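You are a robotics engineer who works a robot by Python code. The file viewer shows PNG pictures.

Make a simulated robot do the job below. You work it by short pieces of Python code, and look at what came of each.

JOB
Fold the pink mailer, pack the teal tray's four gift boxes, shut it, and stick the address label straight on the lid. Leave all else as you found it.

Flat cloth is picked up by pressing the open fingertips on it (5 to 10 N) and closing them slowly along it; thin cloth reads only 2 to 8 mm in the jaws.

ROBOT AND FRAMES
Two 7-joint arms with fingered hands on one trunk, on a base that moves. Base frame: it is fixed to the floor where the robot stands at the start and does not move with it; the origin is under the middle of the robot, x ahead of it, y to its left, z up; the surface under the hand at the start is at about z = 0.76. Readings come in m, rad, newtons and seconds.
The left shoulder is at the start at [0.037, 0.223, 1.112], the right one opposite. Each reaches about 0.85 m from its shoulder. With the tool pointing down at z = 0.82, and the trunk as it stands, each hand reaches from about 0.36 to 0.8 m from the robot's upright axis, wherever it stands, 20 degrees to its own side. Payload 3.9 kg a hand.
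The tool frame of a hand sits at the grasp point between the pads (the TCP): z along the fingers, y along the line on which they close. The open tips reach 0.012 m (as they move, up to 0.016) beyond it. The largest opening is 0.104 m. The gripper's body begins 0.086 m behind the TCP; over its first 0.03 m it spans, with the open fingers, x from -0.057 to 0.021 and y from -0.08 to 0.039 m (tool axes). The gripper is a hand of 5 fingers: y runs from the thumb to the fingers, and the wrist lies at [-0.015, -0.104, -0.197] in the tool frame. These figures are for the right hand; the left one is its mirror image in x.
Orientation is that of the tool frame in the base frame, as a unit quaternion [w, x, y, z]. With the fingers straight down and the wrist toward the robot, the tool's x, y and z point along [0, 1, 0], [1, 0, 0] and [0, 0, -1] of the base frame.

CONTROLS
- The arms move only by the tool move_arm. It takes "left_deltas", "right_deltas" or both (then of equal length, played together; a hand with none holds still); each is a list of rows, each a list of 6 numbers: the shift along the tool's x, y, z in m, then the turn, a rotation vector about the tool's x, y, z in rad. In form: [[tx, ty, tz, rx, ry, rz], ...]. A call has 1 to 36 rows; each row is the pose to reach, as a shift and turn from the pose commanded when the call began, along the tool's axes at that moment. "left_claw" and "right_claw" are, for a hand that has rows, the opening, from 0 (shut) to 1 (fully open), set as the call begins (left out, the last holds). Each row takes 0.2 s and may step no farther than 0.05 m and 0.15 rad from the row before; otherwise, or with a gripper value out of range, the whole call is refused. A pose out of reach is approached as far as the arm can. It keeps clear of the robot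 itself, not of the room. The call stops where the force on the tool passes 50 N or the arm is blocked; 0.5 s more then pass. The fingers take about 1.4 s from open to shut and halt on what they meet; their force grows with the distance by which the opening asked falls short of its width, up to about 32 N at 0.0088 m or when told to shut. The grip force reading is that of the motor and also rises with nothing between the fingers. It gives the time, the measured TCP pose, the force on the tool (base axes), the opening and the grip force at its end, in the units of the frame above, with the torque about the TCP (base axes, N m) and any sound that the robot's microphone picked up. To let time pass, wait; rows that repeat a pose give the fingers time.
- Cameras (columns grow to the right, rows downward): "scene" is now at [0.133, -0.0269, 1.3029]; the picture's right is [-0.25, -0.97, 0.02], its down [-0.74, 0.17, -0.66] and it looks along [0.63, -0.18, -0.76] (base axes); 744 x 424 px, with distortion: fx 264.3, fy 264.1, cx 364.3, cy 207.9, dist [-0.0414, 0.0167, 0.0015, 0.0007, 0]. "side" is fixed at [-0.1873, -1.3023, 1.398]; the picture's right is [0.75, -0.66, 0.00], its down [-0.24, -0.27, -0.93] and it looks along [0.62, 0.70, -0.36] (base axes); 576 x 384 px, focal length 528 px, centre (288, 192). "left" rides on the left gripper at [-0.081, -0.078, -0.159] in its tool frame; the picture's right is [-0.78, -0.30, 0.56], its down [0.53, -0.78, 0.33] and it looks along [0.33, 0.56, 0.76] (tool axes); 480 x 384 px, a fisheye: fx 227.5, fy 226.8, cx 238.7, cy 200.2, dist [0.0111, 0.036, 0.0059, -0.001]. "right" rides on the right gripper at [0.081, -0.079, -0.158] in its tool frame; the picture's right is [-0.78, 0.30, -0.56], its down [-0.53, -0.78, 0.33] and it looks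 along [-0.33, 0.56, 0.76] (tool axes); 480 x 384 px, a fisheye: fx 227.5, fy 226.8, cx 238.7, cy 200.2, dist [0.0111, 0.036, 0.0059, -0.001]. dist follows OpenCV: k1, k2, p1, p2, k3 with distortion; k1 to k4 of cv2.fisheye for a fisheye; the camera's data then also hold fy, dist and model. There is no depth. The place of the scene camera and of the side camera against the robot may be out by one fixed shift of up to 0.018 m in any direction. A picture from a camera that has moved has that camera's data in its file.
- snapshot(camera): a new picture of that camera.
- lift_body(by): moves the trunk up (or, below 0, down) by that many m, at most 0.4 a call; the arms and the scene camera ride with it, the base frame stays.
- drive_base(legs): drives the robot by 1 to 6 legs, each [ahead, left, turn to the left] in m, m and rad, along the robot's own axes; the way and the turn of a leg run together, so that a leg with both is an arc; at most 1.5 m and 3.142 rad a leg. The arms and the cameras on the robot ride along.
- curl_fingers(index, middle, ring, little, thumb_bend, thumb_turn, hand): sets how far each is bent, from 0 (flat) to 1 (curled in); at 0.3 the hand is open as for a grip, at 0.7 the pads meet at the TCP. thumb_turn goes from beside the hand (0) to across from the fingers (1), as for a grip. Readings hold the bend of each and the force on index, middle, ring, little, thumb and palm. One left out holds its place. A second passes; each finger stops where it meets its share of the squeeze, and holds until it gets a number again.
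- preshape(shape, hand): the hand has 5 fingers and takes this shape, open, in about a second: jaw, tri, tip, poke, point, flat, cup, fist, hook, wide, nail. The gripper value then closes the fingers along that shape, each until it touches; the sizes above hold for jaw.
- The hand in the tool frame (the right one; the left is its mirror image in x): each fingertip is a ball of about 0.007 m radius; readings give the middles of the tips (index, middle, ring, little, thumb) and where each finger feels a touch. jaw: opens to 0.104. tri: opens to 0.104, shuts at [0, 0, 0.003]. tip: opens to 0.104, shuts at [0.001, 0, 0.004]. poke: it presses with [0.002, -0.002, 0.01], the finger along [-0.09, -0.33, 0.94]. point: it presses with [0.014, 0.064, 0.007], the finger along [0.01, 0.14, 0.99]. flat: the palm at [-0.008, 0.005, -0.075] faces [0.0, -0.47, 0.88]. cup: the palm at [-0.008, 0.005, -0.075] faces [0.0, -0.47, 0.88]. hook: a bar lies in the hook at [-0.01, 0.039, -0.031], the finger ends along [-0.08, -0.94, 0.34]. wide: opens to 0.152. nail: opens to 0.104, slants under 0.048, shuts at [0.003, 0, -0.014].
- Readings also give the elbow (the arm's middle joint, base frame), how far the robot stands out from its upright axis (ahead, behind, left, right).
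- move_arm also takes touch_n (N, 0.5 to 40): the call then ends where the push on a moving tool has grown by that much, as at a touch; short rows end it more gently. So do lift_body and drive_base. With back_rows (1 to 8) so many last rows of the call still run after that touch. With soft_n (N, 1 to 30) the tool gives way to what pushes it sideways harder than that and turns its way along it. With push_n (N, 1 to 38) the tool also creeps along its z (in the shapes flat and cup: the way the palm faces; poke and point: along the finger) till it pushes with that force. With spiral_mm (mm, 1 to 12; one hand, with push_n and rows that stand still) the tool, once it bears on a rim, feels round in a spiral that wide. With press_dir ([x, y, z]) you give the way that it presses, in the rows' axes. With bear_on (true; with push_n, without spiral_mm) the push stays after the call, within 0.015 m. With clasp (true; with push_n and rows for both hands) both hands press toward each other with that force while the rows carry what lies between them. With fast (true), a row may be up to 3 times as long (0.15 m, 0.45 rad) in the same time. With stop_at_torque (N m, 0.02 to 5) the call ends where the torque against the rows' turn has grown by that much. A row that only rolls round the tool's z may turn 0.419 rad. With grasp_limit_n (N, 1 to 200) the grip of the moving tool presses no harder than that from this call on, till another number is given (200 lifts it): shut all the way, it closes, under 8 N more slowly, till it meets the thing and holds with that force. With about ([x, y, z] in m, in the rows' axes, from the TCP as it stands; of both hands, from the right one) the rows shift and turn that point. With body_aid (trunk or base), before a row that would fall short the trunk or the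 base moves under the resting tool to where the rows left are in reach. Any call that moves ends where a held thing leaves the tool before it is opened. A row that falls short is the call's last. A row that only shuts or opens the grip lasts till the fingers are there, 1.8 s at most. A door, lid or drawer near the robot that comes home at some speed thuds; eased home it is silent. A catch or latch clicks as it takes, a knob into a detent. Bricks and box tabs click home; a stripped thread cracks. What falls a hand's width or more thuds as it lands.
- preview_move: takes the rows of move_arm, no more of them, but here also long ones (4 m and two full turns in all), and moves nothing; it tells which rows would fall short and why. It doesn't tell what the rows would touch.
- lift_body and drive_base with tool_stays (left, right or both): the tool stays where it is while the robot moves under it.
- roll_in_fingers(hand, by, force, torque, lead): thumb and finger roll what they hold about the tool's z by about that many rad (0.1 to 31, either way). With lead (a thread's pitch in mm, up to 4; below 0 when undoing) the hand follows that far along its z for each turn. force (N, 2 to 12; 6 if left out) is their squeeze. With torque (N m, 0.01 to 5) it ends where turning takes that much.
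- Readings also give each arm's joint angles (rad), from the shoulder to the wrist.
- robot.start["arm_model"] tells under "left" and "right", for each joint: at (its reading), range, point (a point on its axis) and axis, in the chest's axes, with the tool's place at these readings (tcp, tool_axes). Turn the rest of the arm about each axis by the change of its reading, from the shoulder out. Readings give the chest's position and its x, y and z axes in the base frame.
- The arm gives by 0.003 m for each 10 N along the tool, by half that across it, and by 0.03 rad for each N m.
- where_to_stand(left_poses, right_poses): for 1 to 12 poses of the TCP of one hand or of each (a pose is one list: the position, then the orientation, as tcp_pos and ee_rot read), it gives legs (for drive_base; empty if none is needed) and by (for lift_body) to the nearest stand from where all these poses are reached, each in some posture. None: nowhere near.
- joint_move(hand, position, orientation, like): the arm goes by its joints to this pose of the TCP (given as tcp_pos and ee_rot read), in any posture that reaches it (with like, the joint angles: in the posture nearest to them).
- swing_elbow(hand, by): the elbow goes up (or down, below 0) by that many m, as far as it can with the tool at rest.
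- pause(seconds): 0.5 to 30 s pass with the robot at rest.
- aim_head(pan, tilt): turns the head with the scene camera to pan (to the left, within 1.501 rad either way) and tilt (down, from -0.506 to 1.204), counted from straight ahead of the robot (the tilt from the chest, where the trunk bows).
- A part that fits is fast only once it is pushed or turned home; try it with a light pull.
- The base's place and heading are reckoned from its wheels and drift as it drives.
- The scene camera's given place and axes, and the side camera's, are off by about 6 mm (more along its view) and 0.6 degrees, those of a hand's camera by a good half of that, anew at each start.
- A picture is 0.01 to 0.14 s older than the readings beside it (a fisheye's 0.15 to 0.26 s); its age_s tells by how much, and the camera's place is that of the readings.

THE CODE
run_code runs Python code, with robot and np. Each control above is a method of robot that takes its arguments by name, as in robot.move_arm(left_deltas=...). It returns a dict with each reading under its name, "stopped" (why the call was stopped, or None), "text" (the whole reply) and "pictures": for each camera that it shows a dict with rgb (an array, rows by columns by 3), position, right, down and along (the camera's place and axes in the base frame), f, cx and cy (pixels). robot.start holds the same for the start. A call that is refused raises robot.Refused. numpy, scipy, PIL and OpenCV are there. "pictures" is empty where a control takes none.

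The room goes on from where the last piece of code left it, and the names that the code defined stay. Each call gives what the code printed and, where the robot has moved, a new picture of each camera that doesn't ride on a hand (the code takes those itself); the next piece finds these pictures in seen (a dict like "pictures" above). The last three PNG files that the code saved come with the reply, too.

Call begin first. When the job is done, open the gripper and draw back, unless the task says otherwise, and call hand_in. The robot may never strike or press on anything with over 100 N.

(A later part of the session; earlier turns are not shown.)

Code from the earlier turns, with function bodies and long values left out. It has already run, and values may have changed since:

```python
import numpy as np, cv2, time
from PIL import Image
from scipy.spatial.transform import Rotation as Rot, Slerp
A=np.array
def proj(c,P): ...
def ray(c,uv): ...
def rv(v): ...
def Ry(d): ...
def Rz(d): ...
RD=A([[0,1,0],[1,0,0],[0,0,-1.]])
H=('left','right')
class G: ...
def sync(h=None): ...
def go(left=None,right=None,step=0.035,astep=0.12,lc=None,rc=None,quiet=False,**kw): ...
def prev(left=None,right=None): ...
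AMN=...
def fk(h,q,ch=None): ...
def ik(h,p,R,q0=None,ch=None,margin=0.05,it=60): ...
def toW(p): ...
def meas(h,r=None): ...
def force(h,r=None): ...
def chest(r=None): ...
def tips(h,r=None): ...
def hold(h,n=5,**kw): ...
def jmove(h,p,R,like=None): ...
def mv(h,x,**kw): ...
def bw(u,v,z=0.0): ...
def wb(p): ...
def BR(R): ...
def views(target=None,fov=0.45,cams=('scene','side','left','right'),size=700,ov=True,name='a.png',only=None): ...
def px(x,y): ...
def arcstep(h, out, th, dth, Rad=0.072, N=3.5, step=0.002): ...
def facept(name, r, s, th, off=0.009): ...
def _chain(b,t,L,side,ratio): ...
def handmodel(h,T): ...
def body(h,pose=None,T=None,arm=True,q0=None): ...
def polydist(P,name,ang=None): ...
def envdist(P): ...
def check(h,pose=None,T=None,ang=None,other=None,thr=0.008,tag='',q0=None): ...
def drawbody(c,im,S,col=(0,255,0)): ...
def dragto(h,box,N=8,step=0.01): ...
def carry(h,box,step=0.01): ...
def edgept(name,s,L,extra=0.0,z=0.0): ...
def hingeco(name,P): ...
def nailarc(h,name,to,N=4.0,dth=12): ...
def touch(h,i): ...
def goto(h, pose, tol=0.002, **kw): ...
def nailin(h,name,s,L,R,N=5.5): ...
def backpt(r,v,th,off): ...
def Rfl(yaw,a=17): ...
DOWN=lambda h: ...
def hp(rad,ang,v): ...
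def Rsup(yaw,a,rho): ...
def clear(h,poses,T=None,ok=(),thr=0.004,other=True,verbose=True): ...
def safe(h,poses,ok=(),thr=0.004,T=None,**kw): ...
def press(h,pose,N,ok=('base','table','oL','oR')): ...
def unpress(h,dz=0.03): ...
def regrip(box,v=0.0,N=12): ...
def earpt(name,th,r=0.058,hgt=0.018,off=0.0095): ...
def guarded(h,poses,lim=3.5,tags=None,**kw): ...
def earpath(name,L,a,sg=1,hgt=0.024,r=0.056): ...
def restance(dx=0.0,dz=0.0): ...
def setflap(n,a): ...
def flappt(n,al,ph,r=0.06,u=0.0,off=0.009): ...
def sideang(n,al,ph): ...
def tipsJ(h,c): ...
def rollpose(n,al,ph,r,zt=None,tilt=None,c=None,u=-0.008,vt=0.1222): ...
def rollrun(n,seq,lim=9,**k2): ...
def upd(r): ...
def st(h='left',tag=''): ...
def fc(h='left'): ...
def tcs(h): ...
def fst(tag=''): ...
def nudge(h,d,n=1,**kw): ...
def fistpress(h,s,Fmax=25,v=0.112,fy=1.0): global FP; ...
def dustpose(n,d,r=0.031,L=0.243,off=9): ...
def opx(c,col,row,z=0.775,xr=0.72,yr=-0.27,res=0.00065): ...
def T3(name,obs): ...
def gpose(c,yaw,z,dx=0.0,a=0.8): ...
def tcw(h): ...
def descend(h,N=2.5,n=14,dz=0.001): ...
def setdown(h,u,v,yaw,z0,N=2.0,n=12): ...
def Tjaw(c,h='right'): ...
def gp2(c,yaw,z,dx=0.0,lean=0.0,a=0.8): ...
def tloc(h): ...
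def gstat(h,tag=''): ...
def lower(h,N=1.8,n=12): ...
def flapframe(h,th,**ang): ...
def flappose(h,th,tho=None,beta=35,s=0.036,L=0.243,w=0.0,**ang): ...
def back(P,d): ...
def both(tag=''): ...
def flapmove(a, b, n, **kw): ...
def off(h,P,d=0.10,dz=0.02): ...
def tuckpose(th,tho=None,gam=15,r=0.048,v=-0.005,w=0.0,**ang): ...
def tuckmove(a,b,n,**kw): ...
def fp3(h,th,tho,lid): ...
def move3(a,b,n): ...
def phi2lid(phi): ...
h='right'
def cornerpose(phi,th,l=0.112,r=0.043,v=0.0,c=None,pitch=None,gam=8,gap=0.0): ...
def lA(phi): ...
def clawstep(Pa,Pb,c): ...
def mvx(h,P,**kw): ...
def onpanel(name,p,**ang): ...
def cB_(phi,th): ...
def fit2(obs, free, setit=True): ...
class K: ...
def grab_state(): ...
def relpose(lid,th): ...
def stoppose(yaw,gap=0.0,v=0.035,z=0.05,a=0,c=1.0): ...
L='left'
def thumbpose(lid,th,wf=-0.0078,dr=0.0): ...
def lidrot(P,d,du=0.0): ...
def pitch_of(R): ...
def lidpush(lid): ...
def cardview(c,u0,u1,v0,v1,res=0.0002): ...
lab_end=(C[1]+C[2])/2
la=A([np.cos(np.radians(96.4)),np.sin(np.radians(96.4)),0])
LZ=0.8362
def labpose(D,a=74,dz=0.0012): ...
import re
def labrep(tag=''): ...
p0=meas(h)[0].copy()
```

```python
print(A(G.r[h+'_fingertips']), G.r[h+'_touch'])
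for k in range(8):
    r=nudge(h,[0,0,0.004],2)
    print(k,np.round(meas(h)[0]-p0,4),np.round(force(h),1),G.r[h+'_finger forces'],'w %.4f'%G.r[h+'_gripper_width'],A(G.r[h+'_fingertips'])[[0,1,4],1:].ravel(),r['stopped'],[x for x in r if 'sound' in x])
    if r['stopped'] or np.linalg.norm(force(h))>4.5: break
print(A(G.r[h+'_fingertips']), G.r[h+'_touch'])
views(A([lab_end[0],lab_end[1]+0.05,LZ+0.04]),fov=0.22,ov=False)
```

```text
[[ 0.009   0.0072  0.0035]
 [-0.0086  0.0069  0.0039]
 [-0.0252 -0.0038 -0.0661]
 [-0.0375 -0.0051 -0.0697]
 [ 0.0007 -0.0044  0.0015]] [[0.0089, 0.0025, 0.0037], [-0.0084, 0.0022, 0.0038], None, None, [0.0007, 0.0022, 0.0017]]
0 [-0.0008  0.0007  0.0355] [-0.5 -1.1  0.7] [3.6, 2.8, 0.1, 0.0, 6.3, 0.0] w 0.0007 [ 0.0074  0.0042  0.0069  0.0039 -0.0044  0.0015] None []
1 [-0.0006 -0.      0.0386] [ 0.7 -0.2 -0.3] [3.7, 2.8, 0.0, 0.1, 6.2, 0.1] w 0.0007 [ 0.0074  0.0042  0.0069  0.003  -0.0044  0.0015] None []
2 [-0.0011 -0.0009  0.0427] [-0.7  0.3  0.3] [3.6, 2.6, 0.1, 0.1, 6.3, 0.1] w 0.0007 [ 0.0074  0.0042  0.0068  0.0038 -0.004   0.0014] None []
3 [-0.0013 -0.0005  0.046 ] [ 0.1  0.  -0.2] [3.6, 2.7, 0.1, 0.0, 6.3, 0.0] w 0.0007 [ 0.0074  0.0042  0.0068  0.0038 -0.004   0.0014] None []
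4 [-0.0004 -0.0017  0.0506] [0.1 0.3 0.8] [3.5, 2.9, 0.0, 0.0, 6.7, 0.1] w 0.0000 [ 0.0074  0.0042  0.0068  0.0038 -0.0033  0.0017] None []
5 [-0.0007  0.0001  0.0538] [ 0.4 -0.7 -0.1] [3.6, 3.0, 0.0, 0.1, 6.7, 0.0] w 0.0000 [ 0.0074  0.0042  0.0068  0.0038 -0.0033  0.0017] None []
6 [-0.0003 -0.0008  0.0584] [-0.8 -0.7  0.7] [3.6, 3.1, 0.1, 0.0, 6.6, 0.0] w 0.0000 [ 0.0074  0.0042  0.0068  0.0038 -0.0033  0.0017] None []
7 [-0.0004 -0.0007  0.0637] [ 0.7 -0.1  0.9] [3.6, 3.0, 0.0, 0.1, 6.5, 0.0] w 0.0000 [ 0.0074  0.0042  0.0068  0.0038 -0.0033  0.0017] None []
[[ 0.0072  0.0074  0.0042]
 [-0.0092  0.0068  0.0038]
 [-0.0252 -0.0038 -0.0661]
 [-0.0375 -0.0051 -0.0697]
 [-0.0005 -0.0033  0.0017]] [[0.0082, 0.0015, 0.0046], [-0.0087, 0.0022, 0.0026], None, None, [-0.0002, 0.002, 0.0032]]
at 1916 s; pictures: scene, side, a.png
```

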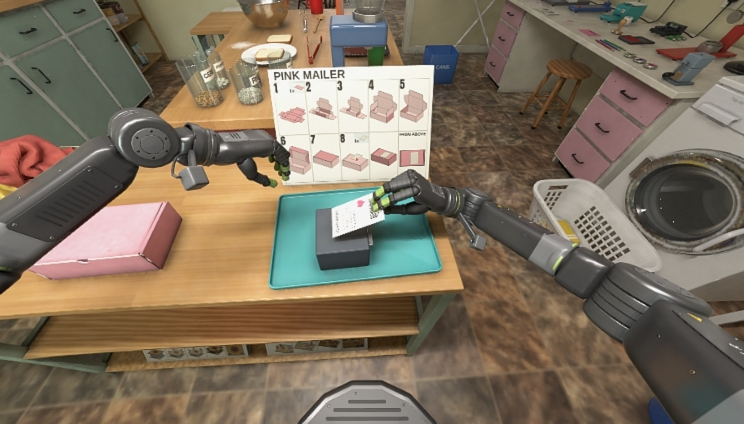

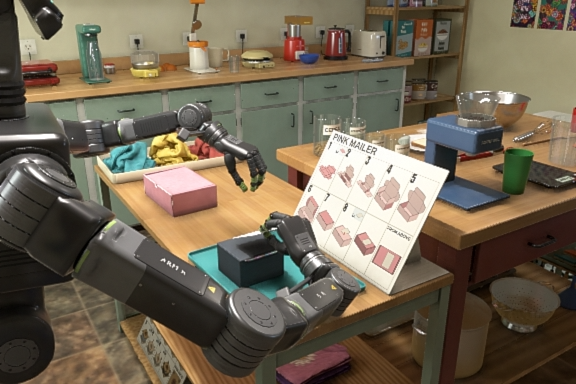

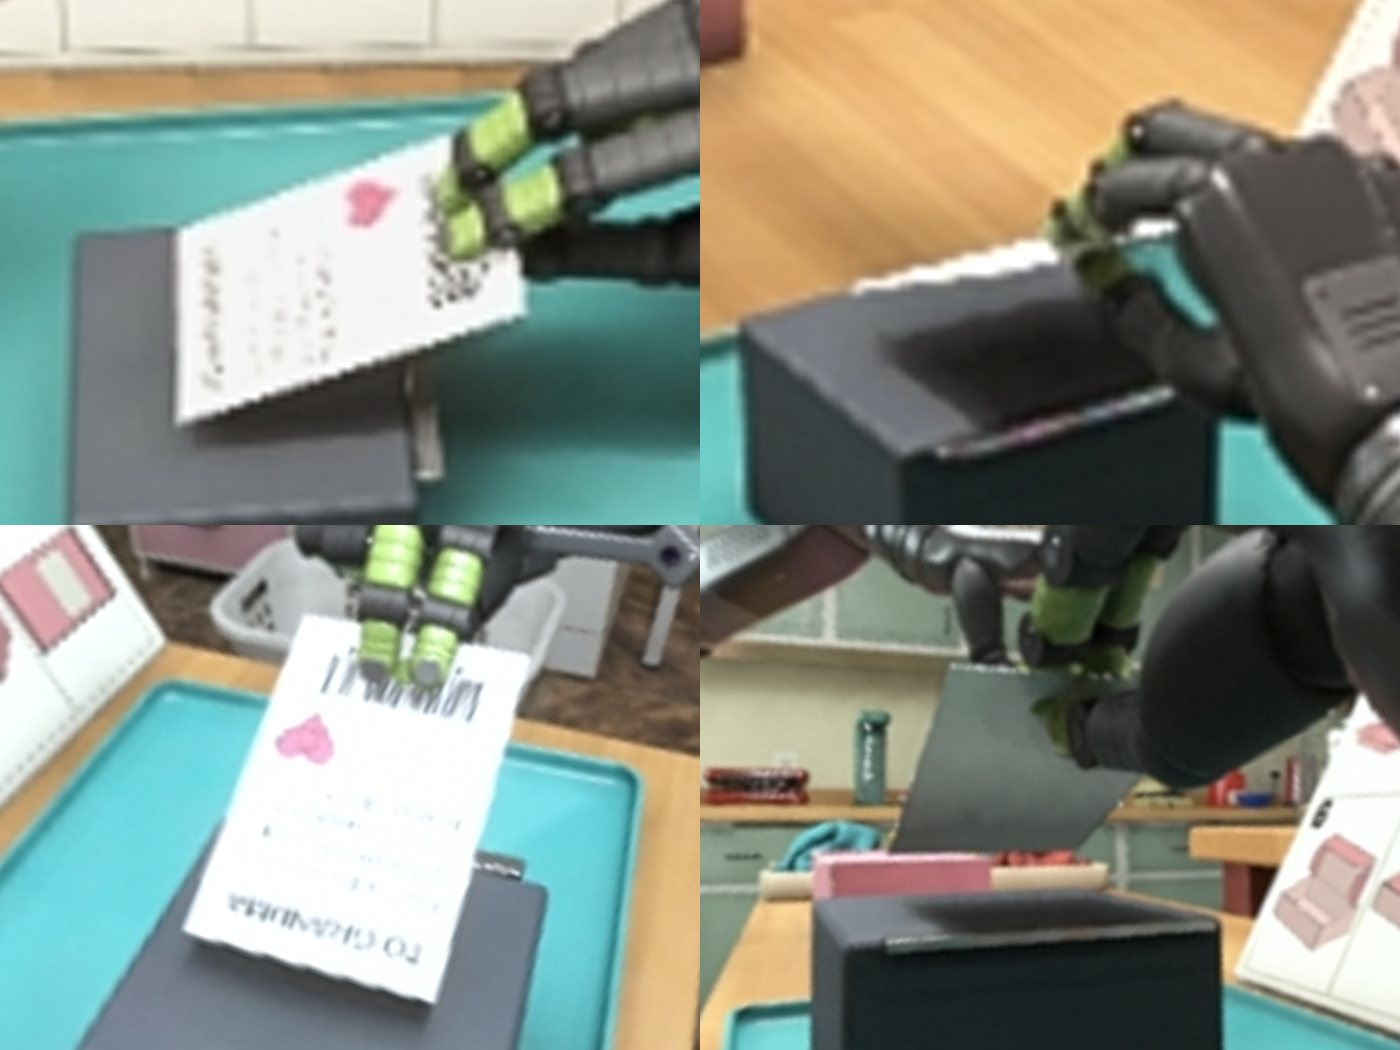

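```python
s5=open('lib5.py').read()
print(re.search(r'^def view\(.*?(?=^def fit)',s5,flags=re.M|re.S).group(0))
from scipy.optimize import least_squares
LL,LW=0.115,0.078
def labpts(P,ab,dims=None):
    ab=A(ab,float).reshape(-1,2); return P[0]+ab[:,:1]*P[1][:,0]+ab[:,1:]*P[1][:,1]
def labfit(obs,P0,freedim=False):
    # obs: (cam, uv, a(0/1), b(+-1))
    def mk(x): return (P0[0]+x[:3],P0[1]@rv(x[3:6]))
    def res(x):
        P=mk(x); l,w=(LL+x[6],LW+x[7]) if freedim else (LL,LW); o=[]
        for c,uv,a,b in obs:
            q=labpts(P,[(a*l,b*w/2)])[0]; d=ray(c,uv)[0]; e=q-c['position']; e=e-d*(e@d); o+=list(e*0.2/np.linalg.norm(q-c['position']))
        return A(o+list(x[6:]*1e-3))
    s=least_squares(res,np.zeros(8),x_scale=[.001]*3+[.01]*3+[.001]*2)
    print('res',np.round(np.linalg.norm(s.fun[:-2].reshape(-1,3),axis=1)*1000,1),'dims',LL+s.x[6],LW+s.x[7]); return mk(s.x)
O=[(302,616,0,-1),(531,653,0,1),(184,936,1,-1),(435,1004,1,1),(180,231,1,-1),(177,423,1,1),(527,316,0,1),(949,665,0,1),(892,850,1,1),(1068,852,1,-1)]
obs=[tuple(px(x,y))+(a,b) for x,y,a,b in O]
P0=(A([0.508,-0.54,0.905]),Rz(96.4)@Ry(30))
for fd in (False,True):
    Pl=labfit(obs,P0,fd); p,R=meas(h)
    print(Pl[0],Rot.from_matrix(Pl[1]).as_euler('ZYX',degrees=True)); print('in tool',R.T@(Pl[0]-p),'\n',R.T@Pl[1])
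```

```text
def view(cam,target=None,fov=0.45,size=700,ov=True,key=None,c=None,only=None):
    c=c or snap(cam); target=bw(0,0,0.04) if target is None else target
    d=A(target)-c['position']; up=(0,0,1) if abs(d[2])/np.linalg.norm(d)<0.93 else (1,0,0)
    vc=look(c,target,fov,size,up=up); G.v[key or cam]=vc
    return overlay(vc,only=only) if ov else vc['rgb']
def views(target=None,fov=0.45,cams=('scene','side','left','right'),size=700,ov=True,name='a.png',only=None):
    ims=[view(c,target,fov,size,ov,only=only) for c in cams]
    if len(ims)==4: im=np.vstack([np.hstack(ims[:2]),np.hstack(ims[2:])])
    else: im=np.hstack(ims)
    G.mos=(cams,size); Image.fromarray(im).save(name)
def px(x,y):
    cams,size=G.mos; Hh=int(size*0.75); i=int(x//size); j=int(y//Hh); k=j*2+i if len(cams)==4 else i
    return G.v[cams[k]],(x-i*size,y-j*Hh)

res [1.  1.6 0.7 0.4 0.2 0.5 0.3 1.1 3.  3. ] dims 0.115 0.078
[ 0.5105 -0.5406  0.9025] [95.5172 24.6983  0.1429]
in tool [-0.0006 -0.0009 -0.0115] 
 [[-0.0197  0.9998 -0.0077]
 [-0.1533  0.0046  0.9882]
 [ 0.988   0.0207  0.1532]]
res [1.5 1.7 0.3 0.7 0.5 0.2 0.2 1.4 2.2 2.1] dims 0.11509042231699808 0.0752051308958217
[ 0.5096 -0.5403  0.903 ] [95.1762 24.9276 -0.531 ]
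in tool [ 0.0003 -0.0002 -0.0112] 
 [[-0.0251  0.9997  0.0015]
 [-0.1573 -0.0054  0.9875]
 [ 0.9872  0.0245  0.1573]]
at 1916 s; pictures: none, as the robot has not moved
```

```python
p,R=meas(h); G.labT=(R.T@(Pl[0]-p),R.T@Pl[1])
def labW(P=None):
    p,R=P or meas(h); return (p+R@G.labT[0],R@G.labT[1])
LAB=[(a,b) for a in np.linspace(0,LL,6) for b in np.linspace(-LW/2,LW/2,5)]
s7=open('lib7.py').read(); print(re.search(r'^def envdist\(.*?(?=^def drawbody)',s7,flags=re.M|re.S).group(0))
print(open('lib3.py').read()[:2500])
q0=A(G.r[h+'_joint angles']); print(q0, chest())
```

```text
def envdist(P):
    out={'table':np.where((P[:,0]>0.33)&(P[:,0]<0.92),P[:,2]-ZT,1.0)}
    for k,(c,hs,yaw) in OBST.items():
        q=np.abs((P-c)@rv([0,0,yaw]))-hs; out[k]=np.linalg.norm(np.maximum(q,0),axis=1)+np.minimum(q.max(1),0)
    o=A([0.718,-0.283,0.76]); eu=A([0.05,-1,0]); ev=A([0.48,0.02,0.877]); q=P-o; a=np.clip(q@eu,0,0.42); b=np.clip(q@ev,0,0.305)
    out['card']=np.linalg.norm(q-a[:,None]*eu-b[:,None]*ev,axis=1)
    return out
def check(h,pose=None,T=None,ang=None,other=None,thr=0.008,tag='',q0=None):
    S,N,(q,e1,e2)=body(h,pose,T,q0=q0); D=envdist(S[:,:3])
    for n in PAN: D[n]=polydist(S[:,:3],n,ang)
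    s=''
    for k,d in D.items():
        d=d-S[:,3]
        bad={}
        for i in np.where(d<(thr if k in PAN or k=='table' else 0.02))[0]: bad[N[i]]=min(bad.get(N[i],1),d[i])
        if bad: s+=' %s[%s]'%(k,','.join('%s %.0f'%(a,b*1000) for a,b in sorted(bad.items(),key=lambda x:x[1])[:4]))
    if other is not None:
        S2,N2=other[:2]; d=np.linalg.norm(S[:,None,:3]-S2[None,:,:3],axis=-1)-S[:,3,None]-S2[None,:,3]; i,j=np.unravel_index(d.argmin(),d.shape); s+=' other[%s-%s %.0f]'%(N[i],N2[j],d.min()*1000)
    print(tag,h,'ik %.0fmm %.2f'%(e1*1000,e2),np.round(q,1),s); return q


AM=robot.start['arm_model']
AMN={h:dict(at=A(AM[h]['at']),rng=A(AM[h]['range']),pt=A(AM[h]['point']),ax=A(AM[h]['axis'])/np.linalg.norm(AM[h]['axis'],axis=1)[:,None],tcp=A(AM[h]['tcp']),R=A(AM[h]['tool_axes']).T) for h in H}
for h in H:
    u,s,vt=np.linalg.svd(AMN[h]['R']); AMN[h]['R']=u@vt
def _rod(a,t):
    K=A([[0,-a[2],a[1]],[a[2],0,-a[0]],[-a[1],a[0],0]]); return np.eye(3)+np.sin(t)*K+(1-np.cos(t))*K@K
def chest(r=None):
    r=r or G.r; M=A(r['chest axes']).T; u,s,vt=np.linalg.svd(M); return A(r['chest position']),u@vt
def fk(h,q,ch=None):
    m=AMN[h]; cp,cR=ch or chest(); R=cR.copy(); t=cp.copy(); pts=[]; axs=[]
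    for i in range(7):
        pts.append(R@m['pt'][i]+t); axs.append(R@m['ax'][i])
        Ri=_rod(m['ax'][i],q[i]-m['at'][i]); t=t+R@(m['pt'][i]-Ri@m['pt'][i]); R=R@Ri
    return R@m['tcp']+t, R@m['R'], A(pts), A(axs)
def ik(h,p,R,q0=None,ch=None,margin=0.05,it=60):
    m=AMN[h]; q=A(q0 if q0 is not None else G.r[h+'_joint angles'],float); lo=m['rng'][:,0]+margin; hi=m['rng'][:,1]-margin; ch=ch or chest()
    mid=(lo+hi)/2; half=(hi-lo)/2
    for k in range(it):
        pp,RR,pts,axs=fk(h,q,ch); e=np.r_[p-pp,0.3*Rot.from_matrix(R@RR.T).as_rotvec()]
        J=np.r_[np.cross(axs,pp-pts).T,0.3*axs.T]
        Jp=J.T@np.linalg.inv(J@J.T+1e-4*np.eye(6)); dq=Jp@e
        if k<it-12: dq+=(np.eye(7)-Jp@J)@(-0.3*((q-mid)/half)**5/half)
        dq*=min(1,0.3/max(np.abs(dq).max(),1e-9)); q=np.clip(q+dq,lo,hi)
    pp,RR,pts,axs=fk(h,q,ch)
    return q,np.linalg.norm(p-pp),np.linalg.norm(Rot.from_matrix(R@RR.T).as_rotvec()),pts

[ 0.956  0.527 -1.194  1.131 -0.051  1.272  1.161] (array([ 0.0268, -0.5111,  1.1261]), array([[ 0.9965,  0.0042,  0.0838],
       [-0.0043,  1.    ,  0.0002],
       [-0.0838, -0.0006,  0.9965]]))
at 1916 s; pictures: none, as the robot has not moved
```

```python
S1=(A([0.52,-0.60,0.99]),Rz(96.4)@Ry(-74)@RD)
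S2=(A([0.56,-0.74,1.02]),Rz(75)@Ry(-72)@RD)
S3=(A([0.62,-0.82,1.02]),Rz(10)@Ry(-60)@RD)
qa,e1,e2,_=ik(h,*S1); print(qa,e1,e2)
qb,e1,e2,_=ik(h,*S2,q0=qa); print(qb,e1,e2)
qc,e1,e2,_=ik(h,*S3,q0=[0.95,1.25,-1.18,1.94,-0.7,-0.54,2.01]); print(qc,e1,e2)
for qs in (qa,qb):
  for t in np.linspace(0,1,9):
    q=qs+(qc-qs)*t; pp,RR,pts,_=fk(h,q); LP=labpts(labW((pp,RR)),LAB); D=envdist(LP)
    print('%.2f'%t,pp,'z',RR[:,2].round(2),'y',RR[:,1].round(2),'tip',LP[-3].round(3),{k:round(v.min(),3) for k,v in D.items() if v.min()<0.15})
  print()
prev(right=[S1,S2])
```

```text
[ 1.0508  0.7094 -1.1171  1.2582 -0.0128  1.2847  1.3381] 2.482534153247273e-16 2.3250104098063535e-16
[ 0.9825  1.0013 -0.9814  1.3043  0.0777  1.1613  1.3165] 3.3306690738754696e-16 1.4910420638838324e-16
[ 0.8504  1.2646 -0.9512  1.9823 -0.6254 -0.5057  1.9179] 4.1540741810552243e-16 4.675889752898942e-16
0.00 [ 0.52 -0.6   0.99] z [-0.11  0.96 -0.28] y [-0.03  0.27  0.96] tip [ 0.512 -0.507  0.944] {'disp': np.float64(0.109)}
0.12 [ 0.5417 -0.6057  0.9718] z [ 0.02  0.92 -0.39] y [0.1  0.39 0.92] tip [ 0.544 -0.519  0.915] {'tray': np.float64(0.135), 'disp': np.float64(0.081)}
0.25 [ 0.5637 -0.62    0.9559] z [ 0.15  0.86 -0.49] y [0.23 0.46 0.86] tip [ 0.577 -0.541  0.889] {'table': np.float64(0.125), 'tray': np.float64(0.108), 'disp': np.float64(0.065)}
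0.38 [ 0.5849 -0.6425  0.945 ] z [ 0.28  0.77 -0.57] y [0.35 0.47 0.81] tip [ 0.609 -0.573  0.871] {'table': np.float64(0.106), 'tray': np.float64(0.089), 'disp': np.float64(0.07), 'card': np.float64(0.13)}
0.50 [ 0.6036 -0.6721  0.9412] z [ 0.41  0.67 -0.62] y [0.46 0.44 0.77] tip [ 0.639 -0.614  0.863] {'table': np.float64(0.099), 'tray': np.float64(0.082), 'disp': np.float64(0.104), 'card': np.float64(0.105)}
0.62 [ 0.6181 -0.7071  0.9464] z [ 0.53  0.54 -0.65] y [0.53 0.38 0.76] tip [ 0.665 -0.66   0.866] {'table': np.float64(0.104), 'tray': np.float64(0.089), 'card': np.float64(0.092)}
0.75 [ 0.6267 -0.7451  0.9614] z [ 0.65  0.41 -0.63] y [0.56 0.29 0.77] tip [ 0.685 -0.71   0.882] {'table': np.float64(0.121), 'tray': np.float64(0.108), 'card': np.float64(0.099)}
0.88 [ 0.6278 -0.7836  0.9863] z [ 0.76  0.28 -0.58] y [0.55 0.19 0.81] tip [ 0.696 -0.761  0.912] {'tray': np.float64(0.15), 'card': np.float64(0.123)}
1.00 [ 0.62 -0.82  1.02] z [ 0.85  0.15 -0.5 ] y [0.49 0.09 0.87] tip [ 0.699 -0.809  0.953] {}

0.00 [ 0.56 -0.74  1.02] z [ 0.25  0.92 -0.31] y [0.08 0.3  0.95] tip [ 0.586 -0.652  0.971] {}
0.12 [ 0.576  -0.7344  0.9988] z [ 0.31  0.85 -0.43] y [0.22 0.37 0.9 ] tip [ 0.606 -0.655  0.938] {}
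0.25 [ 0.5907 -0.7355  0.9803] z [ 0.38  0.76 -0.52] y [0.34 0.41 0.85] tip [ 0.625 -0.666  0.911] {'table': np.float64(0.148), 'tray': np.float64(0.133), 'card': np.float64(0.141)}
0.38 [ 0.6039 -0.7425  0.967 ] z [ 0.45  0.67 -0.6 ] y [0.44 0.42 0.8 ] tip [ 0.644 -0.684  0.891] {'table': np.float64(0.128), 'tray': np.float64(0.116), 'card': np.float64(0.119)}
0.50 [ 0.615  -0.7543  0.9607] z [ 0.53  0.56 -0.64] y [0.51 0.39 0.76] tip [ 0.661 -0.706  0.881] {'table': np.float64(0.119), 'tray': np.float64(0.108), 'card': np.float64(0.108)}
0.62 [ 0.6232 -0.7695  0.9627] z [ 0.61  0.45 -0.65] y [0.56 0.33 0.76] tip [ 0.677 -0.731  0.882] {'table': np.float64(0.121), 'tray': np.float64(0.113), 'card': np.float64(0.113)}
0.75 [ 0.6276 -0.7864  0.9734] z [ 0.69  0.34 -0.63] y [0.58 0.26 0.77] tip [ 0.689 -0.758  0.894] {'table': np.float64(0.134), 'tray': np.float64(0.134), 'card': np.float64(0.122)}
0.88 [ 0.6269 -0.8037  0.9929] z [ 0.78  0.24 -0.58] y [0.55 0.18 0.81] tip [ 0.697 -0.784  0.918] {'card': np.float64(0.131)}
1.00 [ 0.62 -0.82  1.02] z [ 0.85  0.15 -0.5 ] y [0.49 0.09 0.87] tip [ 0.699 -0.809  0.953] {}

every row is in reach
right fingertips at the last pose, as now bent (base frame): [[0.475, -0.684, 1.025], [0.49, -0.692, 1.025], [0.473, -0.761, 1.036], [0.481, -0.77, 1.036], [0.48, -0.692, 1.015]]
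at 1916 s; pictures: scene, side
```

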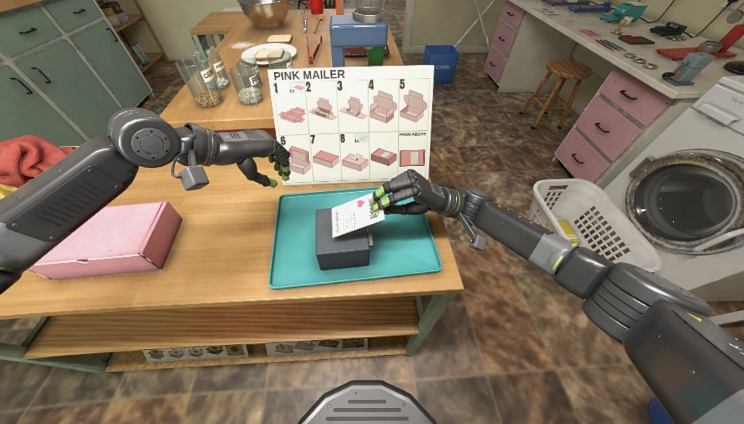

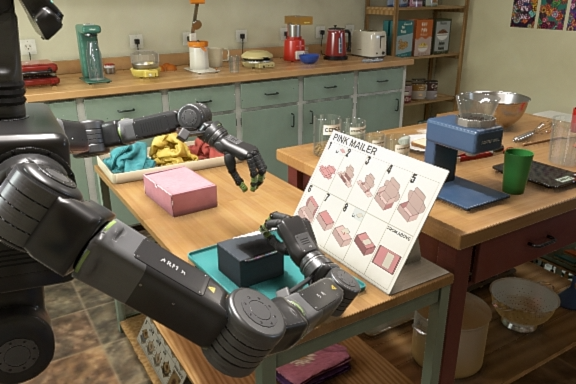

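```python
sync(h)
def labline(tag=''): print(tag,'t=%.0f'%G.r['clock'],G.r[h+'_finger forces'],'w %.4f'%G.r[h+'_gripper_width'],A(G.r[h+'_fingertips'])[[0,1,4]].ravel(),G.r.get(h+'_touch'),G.r['stopped'])
def labov(name='a.png',cams=('scene','side','left','right'),fov=0.24,P=None,draw=True):
    P=P or labW(); views(labpts(P,[(LL/2,0)])[0],fov=fov,cams=cams,ov=False,name=name)
    if not draw: return
    im=np.array(Image.open(name)); size=G.mos[1]; Hh=int(size*.75)
    for k,c in enumerate(cams):
        uv=proj(G.v[c],labpts(P,[(0,-LW/2),(0,LW/2),(LL,LW/2),(LL,-LW/2)]))+(A([size*(k%2),Hh*(k//2)]) if len(cams)==4 else A([size*k,0]))
        for u in uv: cv2.circle(im,(int(round(u[0])),int(round(u[1]))),3,(255,0,0),1)
    Image.fromarray(im).save(name)
mv(h,[S1,S2],step=0.015,astep=0.05,quiet=True); labline(); print(meas(h)[0],G.r[h+'_joint angles'])
labov()
```

```text
t=1920 [3.8, 2.4, 0.1, 0.0, 6.2, 0.0] w 0.0000 [ 0.0072  0.0074  0.0042 -0.0086  0.0074  0.004   0.0007 -0.0039  0.0019] [[0.009, 0.0019, 0.004], [-0.0088, 0.0028, 0.0032], None, None, [0.0008, 0.0012, 0.0035]] None
[ 0.5578 -0.7402  1.0189] [1.016, 1.019, -1.038, 1.321, 0.117, 1.155, 1.292]
at 1921 s; pictures: scene, side, a.png
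```

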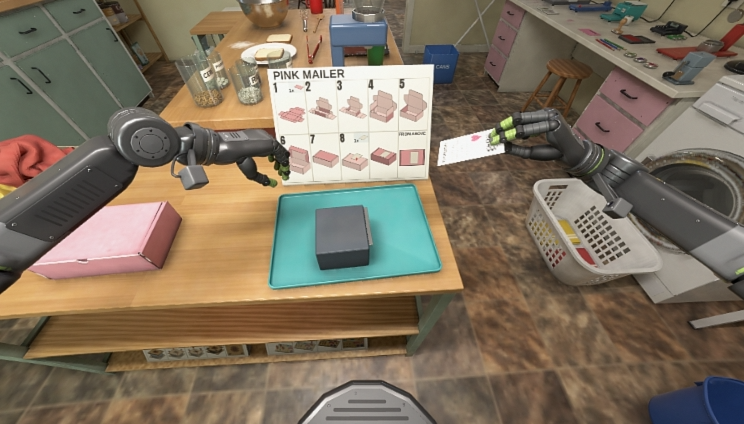

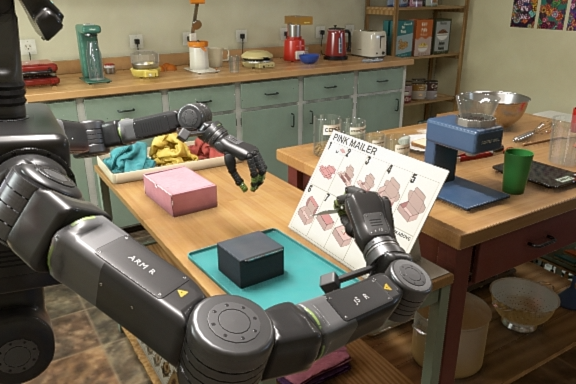

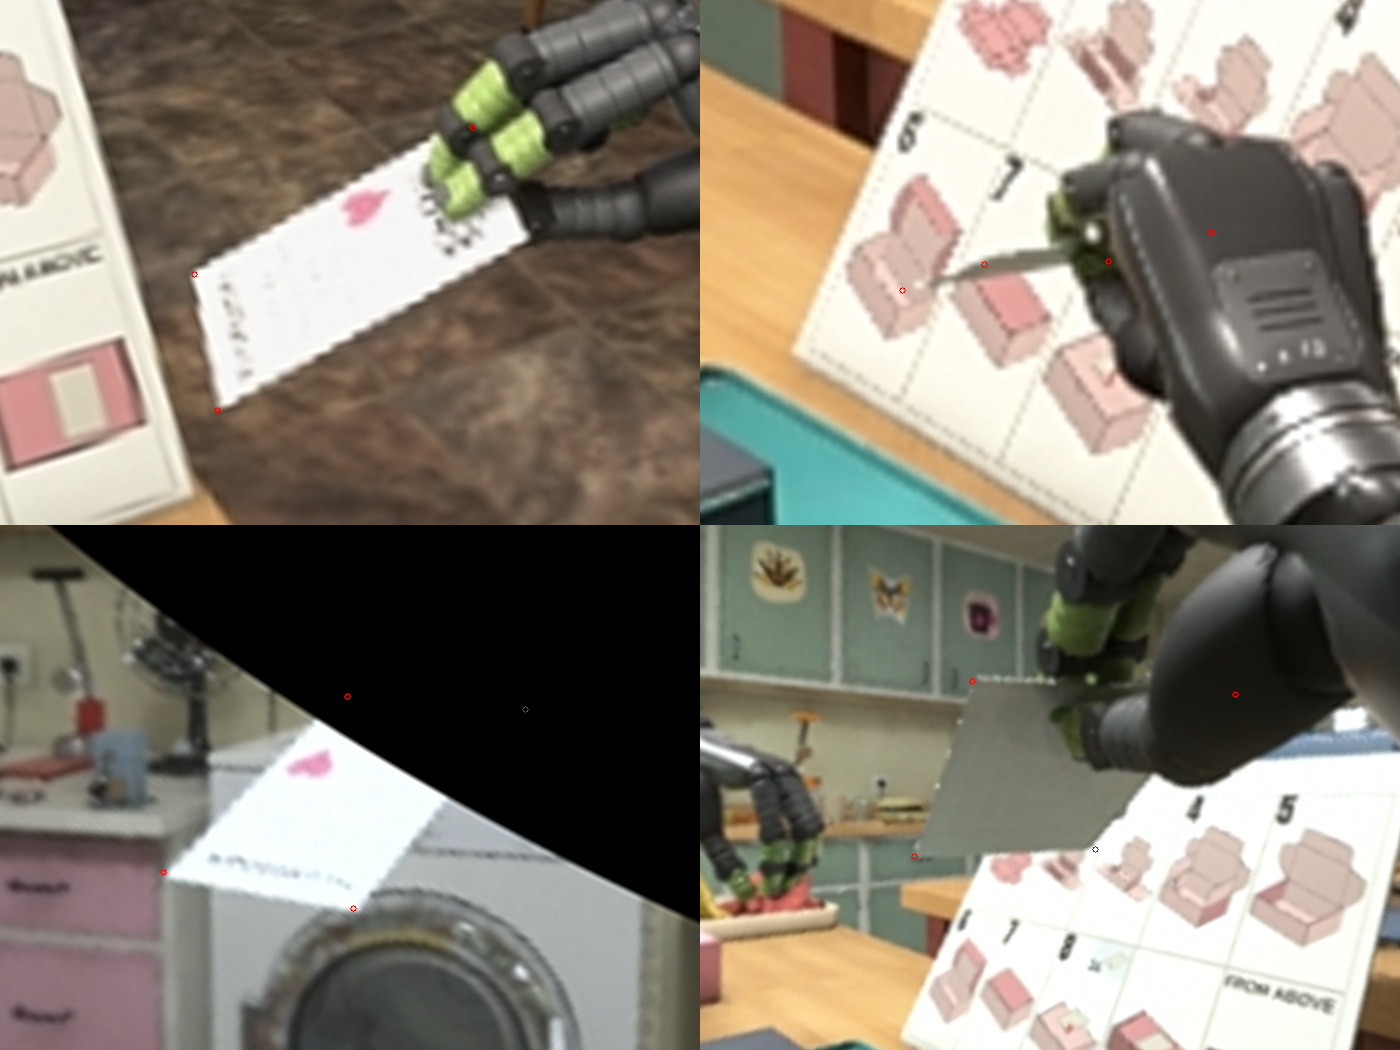

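```python
r=jmove(h,S3[0],S3[1],like=qc); labline(); print(meas(h)[0],G.r[h+'_joint angles'])
labov(cams=('scene','right'))
```

```text
Traceback (most recent call last):
  File "code281", line 1, in <module>
    r=jmove(h,S3[0],S3[1],like=qc); labline(); print(meas(h)[0],G.r[h+'_joint angles'])
Refused: it found no way there; nothing moved
at 1921 s; pictures: scene, side
```

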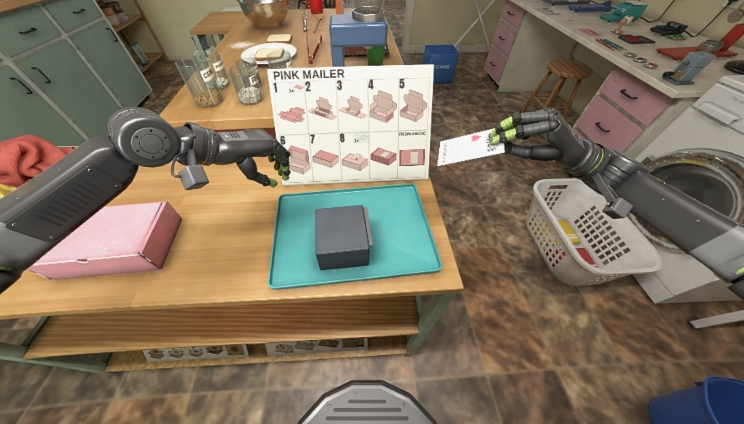

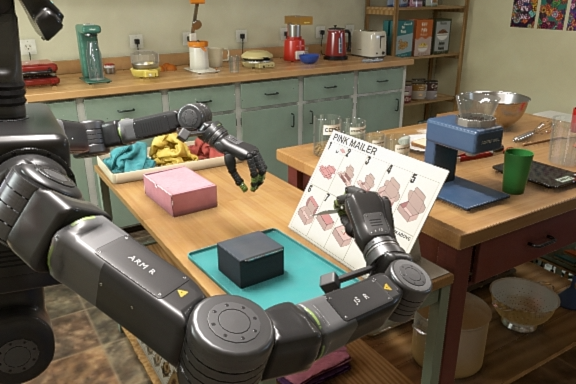

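```python
qb=A(G.r[h+'_joint angles'])
S3=(A([0.62,-0.82,0.965]),Rz(10)@Ry(-55)@RD)
qc,e1,e2,_=ik(h,*S3,q0=[0.95,1.25,-1.18,1.94,-0.7,-0.54,2.01]); print(qc,e1,e2)
for t in np.linspace(0,1,9):
    q=qb+(qc-qb)*t; pp,RR,pts,_=fk(h,q); LP=labpts(labW((pp,RR)),LAB); D=envdist(LP)
    print('%.2f'%t,pp,'tip',LP[-3].round(3),{k:round(float(v.min()),3) for k,v in D.items() if v.min()<0.15})
r=jmove(h,S3[0],S3[1],like=qc); labline(); print(meas(h)[0],G.r[h+'_joint angles'])
labov(cams=('scene','right'))
```

```text
[ 0.7985  1.228  -0.9785  1.9311 -0.6339 -0.4862  1.902 ] 4.710277376051325e-16 3.04283385237764e-16
0.00 [ 0.5559 -0.738   1.0208] tip [ 0.582 -0.65   0.972] {}
0.12 [ 0.5714 -0.7318  0.9921] tip [ 0.6   -0.653  0.931] {}
0.25 [ 0.5853 -0.7325  0.9662] tip [ 0.618 -0.663  0.896] {'table': 0.132, 'tray': 0.117, 'card': 0.139}
0.38 [ 0.5978 -0.7393  0.9454] tip [ 0.635 -0.681  0.868] {'table': 0.104, 'tray': 0.093, 'card': 0.115}
0.50 [ 0.6086 -0.7513  0.9316] tip [ 0.651 -0.703  0.85 ] {'table': 0.086, 'tray': 0.077, 'card': 0.101}
0.62 [ 0.617  -0.7669  0.9263] tip [ 0.666 -0.729  0.842] {'table': 0.08, 'tray': 0.076, 'card': 0.103}
0.75 [ 0.6225 -0.7845  0.9302] tip [ 0.678 -0.757  0.847] {'table': 0.086, 'tray': 0.094, 'card': 0.109}
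0.88 [ 0.6238 -0.8026  0.9433] tip [ 0.688 -0.784  0.863] {'table': 0.103, 'tray': 0.124, 'card': 0.114}
1.00 [ 0.62  -0.82   0.965] tip [ 0.693 -0.81   0.891] {'table': 0.131, 'card': 0.129}
 t=1924 [3.5, 3.0, 0.0, 0.0, 6.5, 0.0] w 0.0000 [ 0.0072  0.0074  0.0042 -0.0078  0.0063  0.0038  0.0007 -0.0039  0.0019] [[0.0077, 0.0028, 0.004], [-0.0074, 0.0024, 0.0028], None, None, [0.0006, 0.0015, 0.0029]] None
[ 0.6195 -0.8219  0.965 ] [0.717, 1.21, -0.874, 1.939, -0.583, -0.471, 1.82]
at 1924 s; pictures: scene, side, a.png
```

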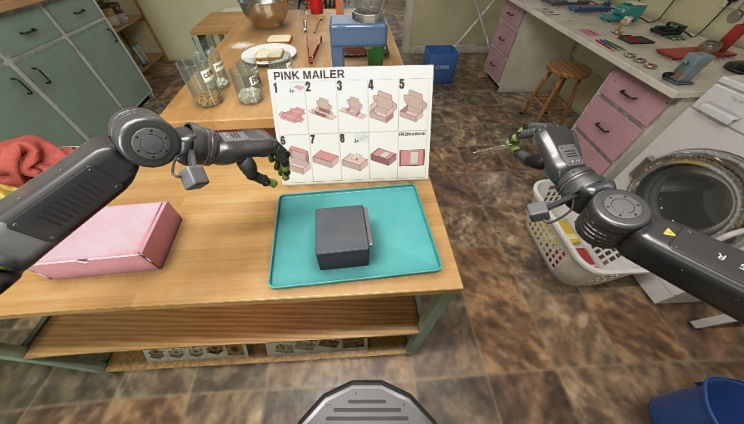

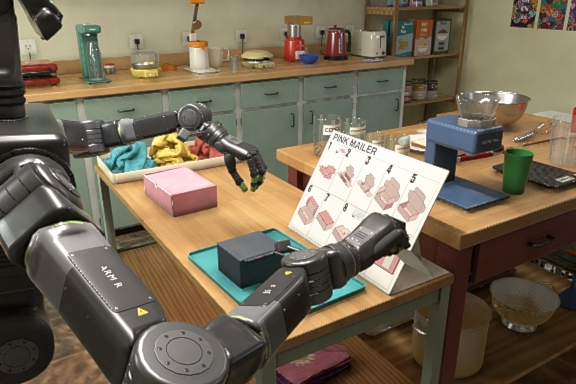

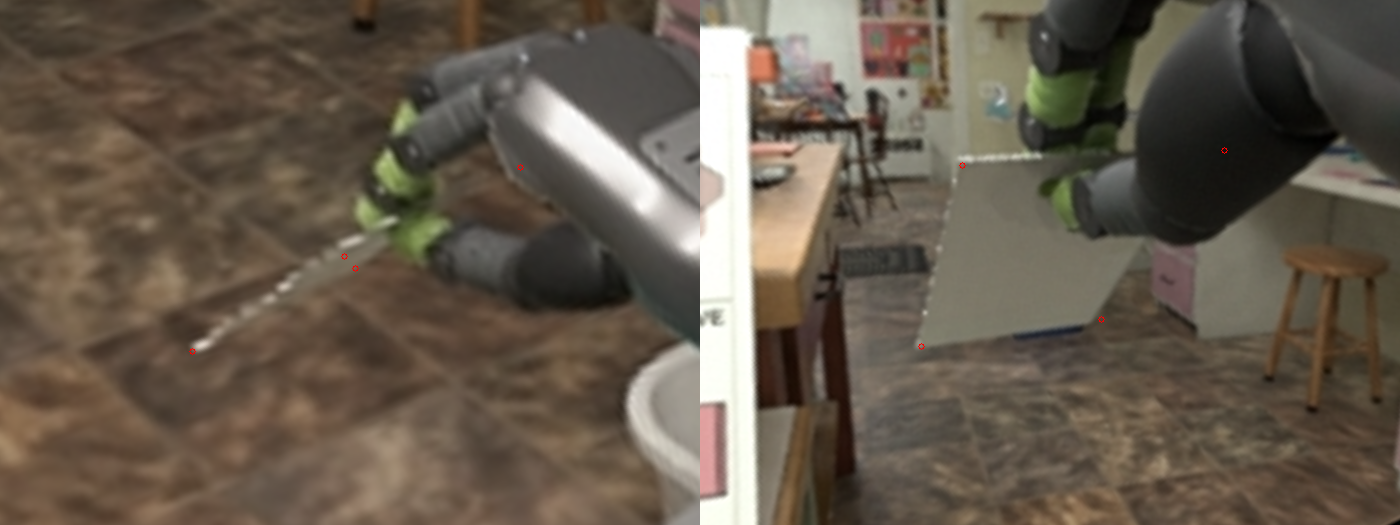

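```python
cp,cR=chest(); print(cp, G.r['robot x, y, heading'], toW(A(list(G.r['robot x, y, heading'][:2])+[0])), G.r['stands out'], G.r['left_joint angles'], meas(L)[0])
yb=np.degrees(G.box[2])
def placeP(a=75,hz=0.018): return (bw(-0.046,-0.019,0.073+hz),Rz(yb)@Ry(-a)@RD)
for cx in (-0.04,-0.09,-0.14):
  for cy in (0.03,0.10,0.17):
    ch=(A([cx,cy,cp[2]]),cR); s='%.2f %.2f '%(cx,cy)
    for a in (70,80):
        q,e1,e2,pts=ik(h,*placeP(a),q0=G.r[h+'_joint angles'],ch=ch); s+=' R%d %s e%.0f'%(a,np.round(q,1),e1*1000)
    q,e1,e2,pts=ik(L,bw(0.05,-0.019,0.085),Rz(-60)@Ry(-25)@RD,ch=ch); s+=' L %s e%.0f'%(np.round(q,1),e1*1000)
    print(s)
print(AMN[h]['rng'].T)
```

```text
[ 0.0246 -0.5096  1.1247] [0.0096, -0.3566, -0.219] [ 0.0286 -0.5102  0.    ] [0.613, 0.398, 0.564, 0.6] [1.072, 0.976, -0.888, 1.824, 1.466, -0.922, -0.199] [ 0.56   -0.3298  0.9297]
-0.04 0.03  R70 [ 0.4  0.3 -1.2  1.7 -1.5 -1.1  1.7] e0 R80 [ 0.4  0.3 -1.2  1.6 -1.7 -1.1  1.9] e0 L [ 1.   0.5 -0.9  1.4  1.4 -0.7 -0.5] e0
-0.04 0.10  R70 [ 0.3  0.4 -1.1  1.9 -1.5 -1.   1.8] e0 R80 [ 0.4  0.4 -1.1  1.7 -1.7 -1.1  2. ] e0 L [ 1.   0.4 -1.   1.4  1.3 -0.7 -0.4] e0
-0.04 0.17  R70 [ 0.3  0.6 -1.   1.9 -1.5 -0.9  1.9] e0 R80 [ 0.3  0.6 -1.   1.8 -1.7 -1.1  2.1] e0 L [ 1.1  0.2 -1.1  1.3  1.2 -0.6 -0.2] e0
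-0.09 0.03  R70 [ 0.5  0.2 -1.1  1.6 -1.4 -1.   1.7] e0 R80 [ 0.6  0.2 -1.2  1.5 -1.7 -1.1  2. ] e0 L [ 1.   0.4 -0.9  1.2  1.5 -0.8 -0.8] e0
-0.09 0.10  R70 [ 0.5  0.4 -1.   1.7 -1.4 -0.9  1.8] e0 R80 [ 0.5  0.4 -1.1  1.6 -1.7 -1.1  2.1] e0 L [ 1.1  0.3 -1.   1.1  1.5 -0.7 -0.6] e0
-0.09 0.17  R70 [ 0.4  0.6 -0.9  1.8 -1.4 -0.9  1.9] e0 R80 [ 0.4  0.6 -1.   1.6 -1.7 -1.   2.2] e0 L [ 1.2  0.1 -1.1  1.   1.4 -0.6 -0.5] e0
-0.14 0.03  R70 [ 0.6  0.2 -1.1  1.4 -1.4 -1.   1.8] e0 R80 [ 0.7  0.2 -1.2  1.3 -1.6 -1.1  2.1] e0 L [ 1.2  0.2 -0.8  0.8  1.6 -0.9 -1. ] e0
-0.14 0.10  R70 [ 0.6  0.4 -1.   1.6 -1.4 -0.9  1.9] e0 R80 [ 0.6  0.3 -1.1  1.4 -1.7 -1.   2.1] e0 L [ 1.2  0.1 -0.9  0.7  1.6 -0.8 -0.9] e0
-0.14 0.17  R70 [ 0.5  0.5 -0.9  1.6 -1.4 -0.8  2. ] e0 R80 [ 0.6  0.5 -1.1  1.5 -1.7 -1.   2.3] e0 L [ 1.3 -0.1 -1.   0.5  1.7 -0.7 -1. ] e0
[[-1.1519 -0.4014 -2.5656  0.0349 -2.8623 -2.0071 -3.002 ]
 [ 2.9671  2.5656  2.5656  2.5133  2.8623  2.0071  3.002 ]]
at 1924 s; pictures: none, as the robot has not moved
```

```python
PR=(A([0.60,-0.76,0.975]),Rz(6)@Ry(-68)@RD); PL=(A([0.56,-0.30,0.99]),meas(L)[1])
prev(left=PL,right=PR)
sync(); go(left=PL,right=PR,step=0.015,astep=0.05,quiet=True); labline()
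print(G.r['right_elbow'],toW(G.r['right_elbow']),toW(G.r['left_elbow']),G.r[h+'_joint angles'])
for hh in H:
    S,N,_=body(hh); m=S[:,0]>0.36; print(hh,'lowest over table',(S[m,2]-S[m,3]).min())
print(labpts(labW(),LAB)[:,2].min())
```

```text
every row is in reach
left fingertips at the last pose, as now bent (base frame): [[0.574, -0.277, 0.988], [0.589, -0.269, 0.988], [0.603, -0.261, 0.992], [0.617, -0.253, 1.004], [0.568, -0.252, 0.983]]
right fingertips at the last pose, as now bent (base frame): [[0.523, -0.713, 0.98], [0.521, -0.729, 0.98], [0.451, -0.738, 0.996], [0.445, -0.75, 0.995], [0.516, -0.719, 0.97]]
 t=1925 [3.5, 3.0, 0.0, 0.0, 6.6, 0.1] w 0.0000 [ 0.0072  0.0074  0.0042 -0.0078  0.0063  0.0038  0.0007 -0.0039  0.0019] [[0.0078, 0.0019, 0.0039], [-0.008, 0.0017, 0.0031], None, None, [0.0009, 0.0016, 0.0036]] None
[0.0355, -0.872, 0.9735] [ 0.1634 -1.0083  0.9735] [ 0.2372 -0.0163  1.0496] [0.59, 1.03, -0.866, 2.033, -0.963, -0.763, 1.899]
left lowest over table 0.9741691441517939
right lowest over table 0.9049065190332175
0.919203680574066
at 1925 s; pictures: scene, side
```

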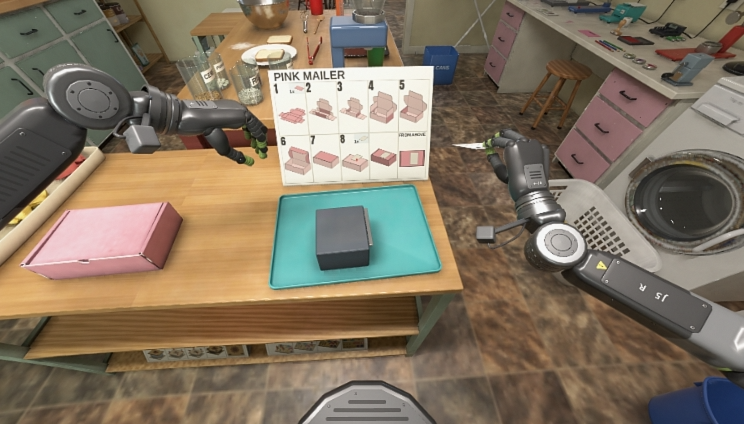

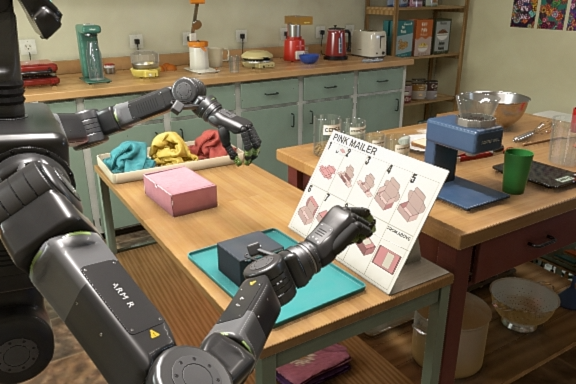

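```python
r=upd(robot.drive_base(legs=[[-0.09,0,0],[0,0.61,0]])); sync(); labline(); print(chest()[0],G.r['robot x, y, heading'],meas(h)[0],meas(L)[0])
r=upd(robot.aim_head(pan=0.0,tilt=0.8))
views(bw(0,0,0.05),fov=0.45)
```

```text
t=1929 [3.6, 3.3, 0.0, 0.1, 6.8, 0.0] w 0.0000 [ 0.0091  0.0073  0.0037 -0.0083  0.0063  0.0039  0.0007 -0.0039  0.0019] [[0.0092, 0.0019, 0.0035], [-0.0092, 0.0017, 0.0032], None, None, [0.0012, 0.0014, 0.0021]] None
[-0.0683  0.099   1.1267] [0.0489, 0.255, -0.207] [ 0.5102 -0.1424  0.9749] [0.4644 0.3169 0.9895]
at 1930 s; pictures: scene, side, a.png
```

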